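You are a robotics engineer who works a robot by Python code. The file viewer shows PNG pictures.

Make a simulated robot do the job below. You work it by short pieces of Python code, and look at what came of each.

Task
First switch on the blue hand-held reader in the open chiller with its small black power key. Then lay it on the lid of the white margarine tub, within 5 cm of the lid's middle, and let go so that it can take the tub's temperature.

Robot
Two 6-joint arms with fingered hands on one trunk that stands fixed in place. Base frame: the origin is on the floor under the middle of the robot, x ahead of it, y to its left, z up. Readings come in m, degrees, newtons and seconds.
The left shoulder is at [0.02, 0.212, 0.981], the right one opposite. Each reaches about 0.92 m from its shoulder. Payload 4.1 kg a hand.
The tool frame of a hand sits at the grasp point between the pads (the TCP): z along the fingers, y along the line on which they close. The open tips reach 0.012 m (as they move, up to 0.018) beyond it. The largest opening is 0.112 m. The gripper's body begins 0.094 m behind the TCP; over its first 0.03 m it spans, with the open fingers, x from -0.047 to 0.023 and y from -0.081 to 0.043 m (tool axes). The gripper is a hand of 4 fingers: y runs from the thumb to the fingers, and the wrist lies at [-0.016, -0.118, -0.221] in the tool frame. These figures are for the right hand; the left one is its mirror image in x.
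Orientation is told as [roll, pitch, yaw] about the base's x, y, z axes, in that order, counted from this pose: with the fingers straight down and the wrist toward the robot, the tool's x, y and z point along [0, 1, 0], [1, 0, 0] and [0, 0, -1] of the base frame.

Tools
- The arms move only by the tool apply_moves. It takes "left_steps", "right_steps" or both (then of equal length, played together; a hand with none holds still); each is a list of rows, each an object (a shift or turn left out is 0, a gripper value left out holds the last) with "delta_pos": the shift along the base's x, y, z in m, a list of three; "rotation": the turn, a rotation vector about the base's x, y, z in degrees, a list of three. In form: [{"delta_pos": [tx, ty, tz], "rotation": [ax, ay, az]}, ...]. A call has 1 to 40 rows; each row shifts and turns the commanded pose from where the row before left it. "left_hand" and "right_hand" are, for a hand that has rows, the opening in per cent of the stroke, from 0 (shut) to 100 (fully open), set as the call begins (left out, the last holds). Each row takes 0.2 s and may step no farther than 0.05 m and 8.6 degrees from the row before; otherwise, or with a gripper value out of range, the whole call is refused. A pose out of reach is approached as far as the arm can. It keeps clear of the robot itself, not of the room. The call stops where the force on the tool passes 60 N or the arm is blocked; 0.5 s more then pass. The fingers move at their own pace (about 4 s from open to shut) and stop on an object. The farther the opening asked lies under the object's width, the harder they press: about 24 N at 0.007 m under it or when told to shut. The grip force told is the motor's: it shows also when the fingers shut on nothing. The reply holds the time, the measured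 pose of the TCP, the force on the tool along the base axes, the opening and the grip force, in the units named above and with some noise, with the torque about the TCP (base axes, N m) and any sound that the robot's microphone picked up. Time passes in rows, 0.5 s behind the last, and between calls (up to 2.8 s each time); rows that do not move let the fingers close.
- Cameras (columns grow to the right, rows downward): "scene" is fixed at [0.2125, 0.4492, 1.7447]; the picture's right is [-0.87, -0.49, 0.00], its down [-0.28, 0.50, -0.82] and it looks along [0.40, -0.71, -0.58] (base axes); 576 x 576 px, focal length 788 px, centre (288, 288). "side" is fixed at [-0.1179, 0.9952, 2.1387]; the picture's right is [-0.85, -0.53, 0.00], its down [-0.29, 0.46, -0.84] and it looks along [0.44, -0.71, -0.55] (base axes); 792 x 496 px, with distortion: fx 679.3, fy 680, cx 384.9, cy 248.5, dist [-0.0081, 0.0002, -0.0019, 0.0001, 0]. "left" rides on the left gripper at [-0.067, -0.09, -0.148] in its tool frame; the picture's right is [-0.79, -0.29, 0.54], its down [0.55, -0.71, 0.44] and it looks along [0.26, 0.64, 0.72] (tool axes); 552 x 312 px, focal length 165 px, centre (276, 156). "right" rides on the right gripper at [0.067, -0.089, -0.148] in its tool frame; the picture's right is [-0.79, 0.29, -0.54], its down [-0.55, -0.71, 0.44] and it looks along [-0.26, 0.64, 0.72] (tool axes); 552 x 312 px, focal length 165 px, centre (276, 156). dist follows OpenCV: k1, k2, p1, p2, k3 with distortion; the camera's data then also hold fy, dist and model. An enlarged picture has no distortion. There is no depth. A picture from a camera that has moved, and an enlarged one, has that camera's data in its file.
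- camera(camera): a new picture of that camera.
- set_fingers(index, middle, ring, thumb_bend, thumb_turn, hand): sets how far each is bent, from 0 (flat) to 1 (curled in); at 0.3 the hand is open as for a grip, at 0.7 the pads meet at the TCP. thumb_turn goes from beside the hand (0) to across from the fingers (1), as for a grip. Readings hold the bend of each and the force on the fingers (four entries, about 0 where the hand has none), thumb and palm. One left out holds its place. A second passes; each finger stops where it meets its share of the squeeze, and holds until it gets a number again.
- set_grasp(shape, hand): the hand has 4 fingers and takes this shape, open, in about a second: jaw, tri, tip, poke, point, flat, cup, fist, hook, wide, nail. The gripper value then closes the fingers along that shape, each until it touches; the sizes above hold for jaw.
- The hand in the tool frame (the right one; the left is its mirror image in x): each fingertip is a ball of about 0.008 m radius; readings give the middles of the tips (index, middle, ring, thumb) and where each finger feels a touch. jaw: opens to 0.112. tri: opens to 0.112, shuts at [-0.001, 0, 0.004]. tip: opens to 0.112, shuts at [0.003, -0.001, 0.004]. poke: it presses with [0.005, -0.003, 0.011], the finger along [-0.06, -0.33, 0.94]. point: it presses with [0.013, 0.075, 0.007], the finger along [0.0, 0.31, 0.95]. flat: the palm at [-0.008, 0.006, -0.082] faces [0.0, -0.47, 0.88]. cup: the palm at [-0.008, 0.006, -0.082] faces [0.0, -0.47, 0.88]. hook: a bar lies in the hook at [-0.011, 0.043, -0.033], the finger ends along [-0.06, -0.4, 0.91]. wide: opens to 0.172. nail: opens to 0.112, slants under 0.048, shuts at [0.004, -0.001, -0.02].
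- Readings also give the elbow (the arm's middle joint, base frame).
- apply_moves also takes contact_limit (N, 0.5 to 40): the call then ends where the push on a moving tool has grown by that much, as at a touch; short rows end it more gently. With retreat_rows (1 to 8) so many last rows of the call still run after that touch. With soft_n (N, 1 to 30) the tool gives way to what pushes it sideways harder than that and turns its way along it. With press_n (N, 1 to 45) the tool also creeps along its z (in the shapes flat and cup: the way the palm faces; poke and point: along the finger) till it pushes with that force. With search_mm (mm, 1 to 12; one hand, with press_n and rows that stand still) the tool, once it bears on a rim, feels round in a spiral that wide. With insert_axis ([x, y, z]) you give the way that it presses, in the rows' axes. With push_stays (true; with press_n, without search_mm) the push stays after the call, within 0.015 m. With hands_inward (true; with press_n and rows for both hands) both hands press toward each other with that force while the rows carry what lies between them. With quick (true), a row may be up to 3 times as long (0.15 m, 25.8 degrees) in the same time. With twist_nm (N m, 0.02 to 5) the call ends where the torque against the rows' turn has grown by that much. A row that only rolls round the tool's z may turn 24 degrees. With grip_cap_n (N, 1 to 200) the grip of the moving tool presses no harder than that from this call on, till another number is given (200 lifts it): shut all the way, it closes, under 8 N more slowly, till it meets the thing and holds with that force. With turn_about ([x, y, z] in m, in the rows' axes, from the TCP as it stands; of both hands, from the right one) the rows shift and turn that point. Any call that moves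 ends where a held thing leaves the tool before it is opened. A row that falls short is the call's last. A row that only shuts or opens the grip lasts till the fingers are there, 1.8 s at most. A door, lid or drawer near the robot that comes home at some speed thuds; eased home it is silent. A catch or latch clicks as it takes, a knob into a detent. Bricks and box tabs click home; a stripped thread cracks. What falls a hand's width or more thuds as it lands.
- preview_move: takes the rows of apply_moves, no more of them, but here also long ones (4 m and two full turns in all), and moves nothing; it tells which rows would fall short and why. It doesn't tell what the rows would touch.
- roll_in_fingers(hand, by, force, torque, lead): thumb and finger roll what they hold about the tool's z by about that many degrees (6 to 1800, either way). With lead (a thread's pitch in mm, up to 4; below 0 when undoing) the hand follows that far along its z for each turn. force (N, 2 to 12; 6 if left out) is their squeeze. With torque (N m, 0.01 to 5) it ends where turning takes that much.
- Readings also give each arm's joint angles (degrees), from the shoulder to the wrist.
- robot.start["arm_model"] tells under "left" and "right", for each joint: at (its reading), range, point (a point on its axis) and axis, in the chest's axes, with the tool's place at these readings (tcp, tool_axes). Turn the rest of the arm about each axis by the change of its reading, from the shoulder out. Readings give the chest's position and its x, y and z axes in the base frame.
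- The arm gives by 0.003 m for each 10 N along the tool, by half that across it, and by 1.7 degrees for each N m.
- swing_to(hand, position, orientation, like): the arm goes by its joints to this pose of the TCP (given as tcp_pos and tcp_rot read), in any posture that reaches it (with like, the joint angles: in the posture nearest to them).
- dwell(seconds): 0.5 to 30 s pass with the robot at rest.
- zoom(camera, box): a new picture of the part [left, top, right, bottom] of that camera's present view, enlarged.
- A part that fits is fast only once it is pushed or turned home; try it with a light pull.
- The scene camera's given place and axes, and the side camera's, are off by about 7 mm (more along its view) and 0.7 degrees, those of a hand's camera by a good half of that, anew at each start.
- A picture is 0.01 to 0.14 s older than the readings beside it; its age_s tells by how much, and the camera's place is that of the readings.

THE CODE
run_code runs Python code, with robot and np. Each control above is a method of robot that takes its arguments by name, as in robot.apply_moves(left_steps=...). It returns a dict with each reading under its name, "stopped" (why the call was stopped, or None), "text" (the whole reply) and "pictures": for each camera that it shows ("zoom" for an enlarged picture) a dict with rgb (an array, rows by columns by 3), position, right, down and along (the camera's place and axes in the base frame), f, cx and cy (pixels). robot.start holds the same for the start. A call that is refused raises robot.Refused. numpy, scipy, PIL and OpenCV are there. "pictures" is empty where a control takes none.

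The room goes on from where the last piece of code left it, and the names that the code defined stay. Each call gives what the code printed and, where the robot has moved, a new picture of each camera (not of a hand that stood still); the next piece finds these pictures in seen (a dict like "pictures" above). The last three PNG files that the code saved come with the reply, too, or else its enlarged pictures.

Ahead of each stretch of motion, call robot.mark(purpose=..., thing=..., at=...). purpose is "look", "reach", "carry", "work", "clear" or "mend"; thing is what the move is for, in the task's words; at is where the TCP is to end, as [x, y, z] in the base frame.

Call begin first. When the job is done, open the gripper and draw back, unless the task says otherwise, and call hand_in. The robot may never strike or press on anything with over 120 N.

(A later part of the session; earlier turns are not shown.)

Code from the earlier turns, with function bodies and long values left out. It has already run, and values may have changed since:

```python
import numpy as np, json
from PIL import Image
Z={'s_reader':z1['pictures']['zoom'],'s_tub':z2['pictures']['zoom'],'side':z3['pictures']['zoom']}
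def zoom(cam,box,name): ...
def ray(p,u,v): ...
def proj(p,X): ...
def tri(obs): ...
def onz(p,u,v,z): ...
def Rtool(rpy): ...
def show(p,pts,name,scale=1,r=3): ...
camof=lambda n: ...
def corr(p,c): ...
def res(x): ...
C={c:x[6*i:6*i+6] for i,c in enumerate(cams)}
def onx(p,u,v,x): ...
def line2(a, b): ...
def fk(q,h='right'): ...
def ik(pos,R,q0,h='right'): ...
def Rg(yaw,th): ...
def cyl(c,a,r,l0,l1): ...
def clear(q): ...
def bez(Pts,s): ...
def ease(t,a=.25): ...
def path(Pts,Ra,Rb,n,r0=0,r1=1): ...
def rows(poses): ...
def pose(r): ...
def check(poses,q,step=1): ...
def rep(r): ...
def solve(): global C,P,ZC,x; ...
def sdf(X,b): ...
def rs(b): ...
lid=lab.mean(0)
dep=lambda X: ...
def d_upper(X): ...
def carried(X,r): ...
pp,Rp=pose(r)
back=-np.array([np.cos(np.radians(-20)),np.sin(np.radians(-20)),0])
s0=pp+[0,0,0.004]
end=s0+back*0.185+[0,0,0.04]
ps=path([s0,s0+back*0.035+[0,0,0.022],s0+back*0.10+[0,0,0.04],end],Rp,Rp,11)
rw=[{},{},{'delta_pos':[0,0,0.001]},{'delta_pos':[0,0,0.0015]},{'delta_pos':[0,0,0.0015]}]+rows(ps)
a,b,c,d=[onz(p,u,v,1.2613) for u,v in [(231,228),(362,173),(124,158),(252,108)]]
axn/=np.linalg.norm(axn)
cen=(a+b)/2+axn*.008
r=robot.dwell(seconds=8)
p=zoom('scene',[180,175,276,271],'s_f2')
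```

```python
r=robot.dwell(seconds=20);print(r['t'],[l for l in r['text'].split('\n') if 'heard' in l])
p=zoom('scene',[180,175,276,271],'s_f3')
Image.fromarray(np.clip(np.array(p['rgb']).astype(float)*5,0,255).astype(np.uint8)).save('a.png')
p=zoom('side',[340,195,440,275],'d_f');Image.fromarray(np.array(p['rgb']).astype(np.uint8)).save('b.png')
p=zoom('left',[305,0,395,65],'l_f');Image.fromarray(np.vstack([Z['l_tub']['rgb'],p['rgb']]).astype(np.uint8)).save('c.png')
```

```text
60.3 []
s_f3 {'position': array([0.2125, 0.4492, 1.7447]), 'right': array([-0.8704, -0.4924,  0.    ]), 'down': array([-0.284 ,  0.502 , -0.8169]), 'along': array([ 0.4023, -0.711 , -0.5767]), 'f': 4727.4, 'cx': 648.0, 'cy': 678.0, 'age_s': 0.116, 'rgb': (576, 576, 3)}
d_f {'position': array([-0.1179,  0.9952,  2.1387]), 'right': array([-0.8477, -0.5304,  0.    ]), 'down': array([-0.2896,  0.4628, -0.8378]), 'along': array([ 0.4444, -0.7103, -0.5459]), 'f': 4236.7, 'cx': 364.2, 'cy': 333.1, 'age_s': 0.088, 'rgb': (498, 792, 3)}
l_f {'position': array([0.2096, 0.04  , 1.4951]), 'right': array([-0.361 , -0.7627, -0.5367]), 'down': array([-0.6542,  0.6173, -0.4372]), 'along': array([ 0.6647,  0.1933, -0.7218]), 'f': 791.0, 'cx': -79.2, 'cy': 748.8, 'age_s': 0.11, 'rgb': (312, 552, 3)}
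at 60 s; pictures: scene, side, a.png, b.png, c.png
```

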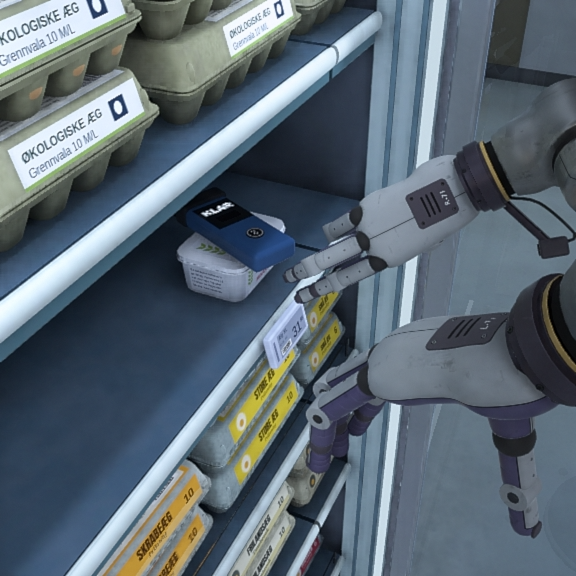

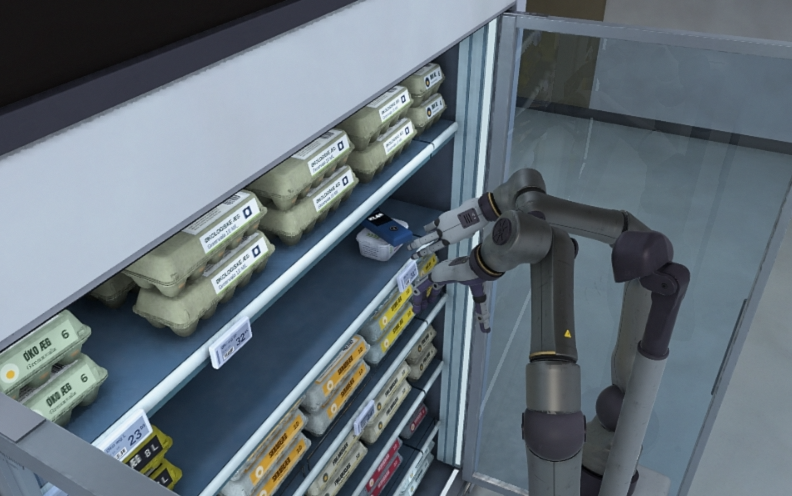

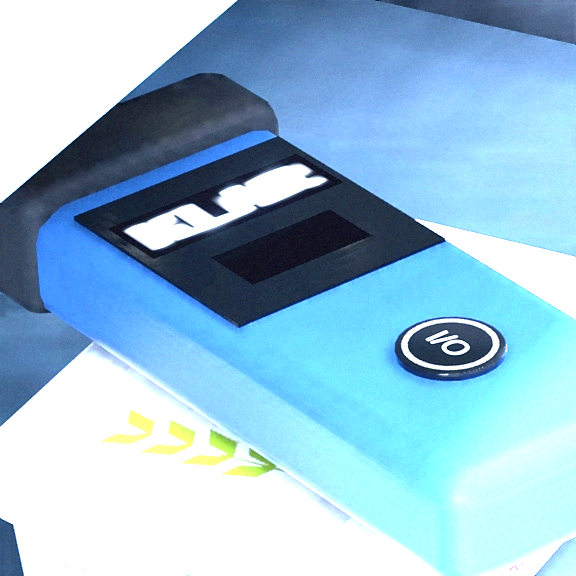

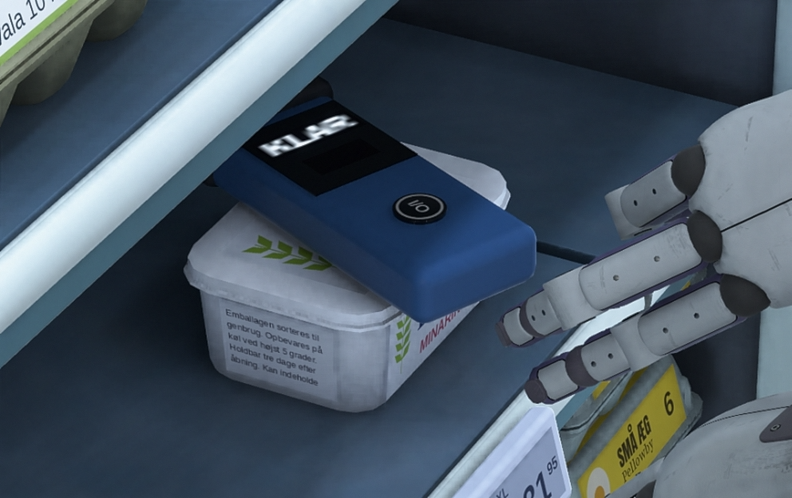

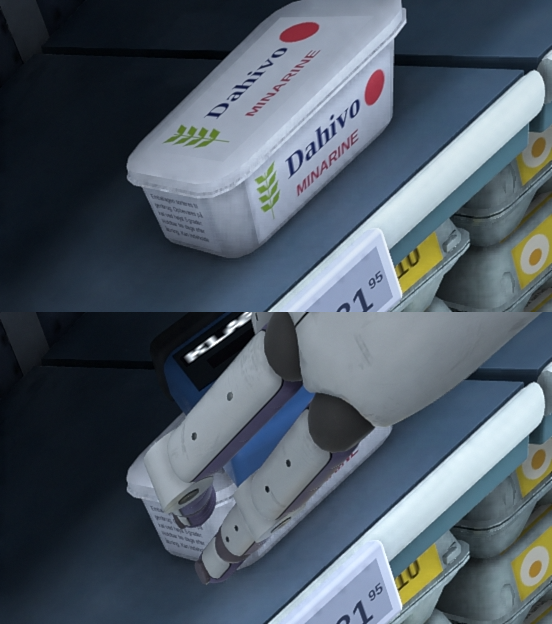

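Request:
hand_in()

```text
Handed in.
```

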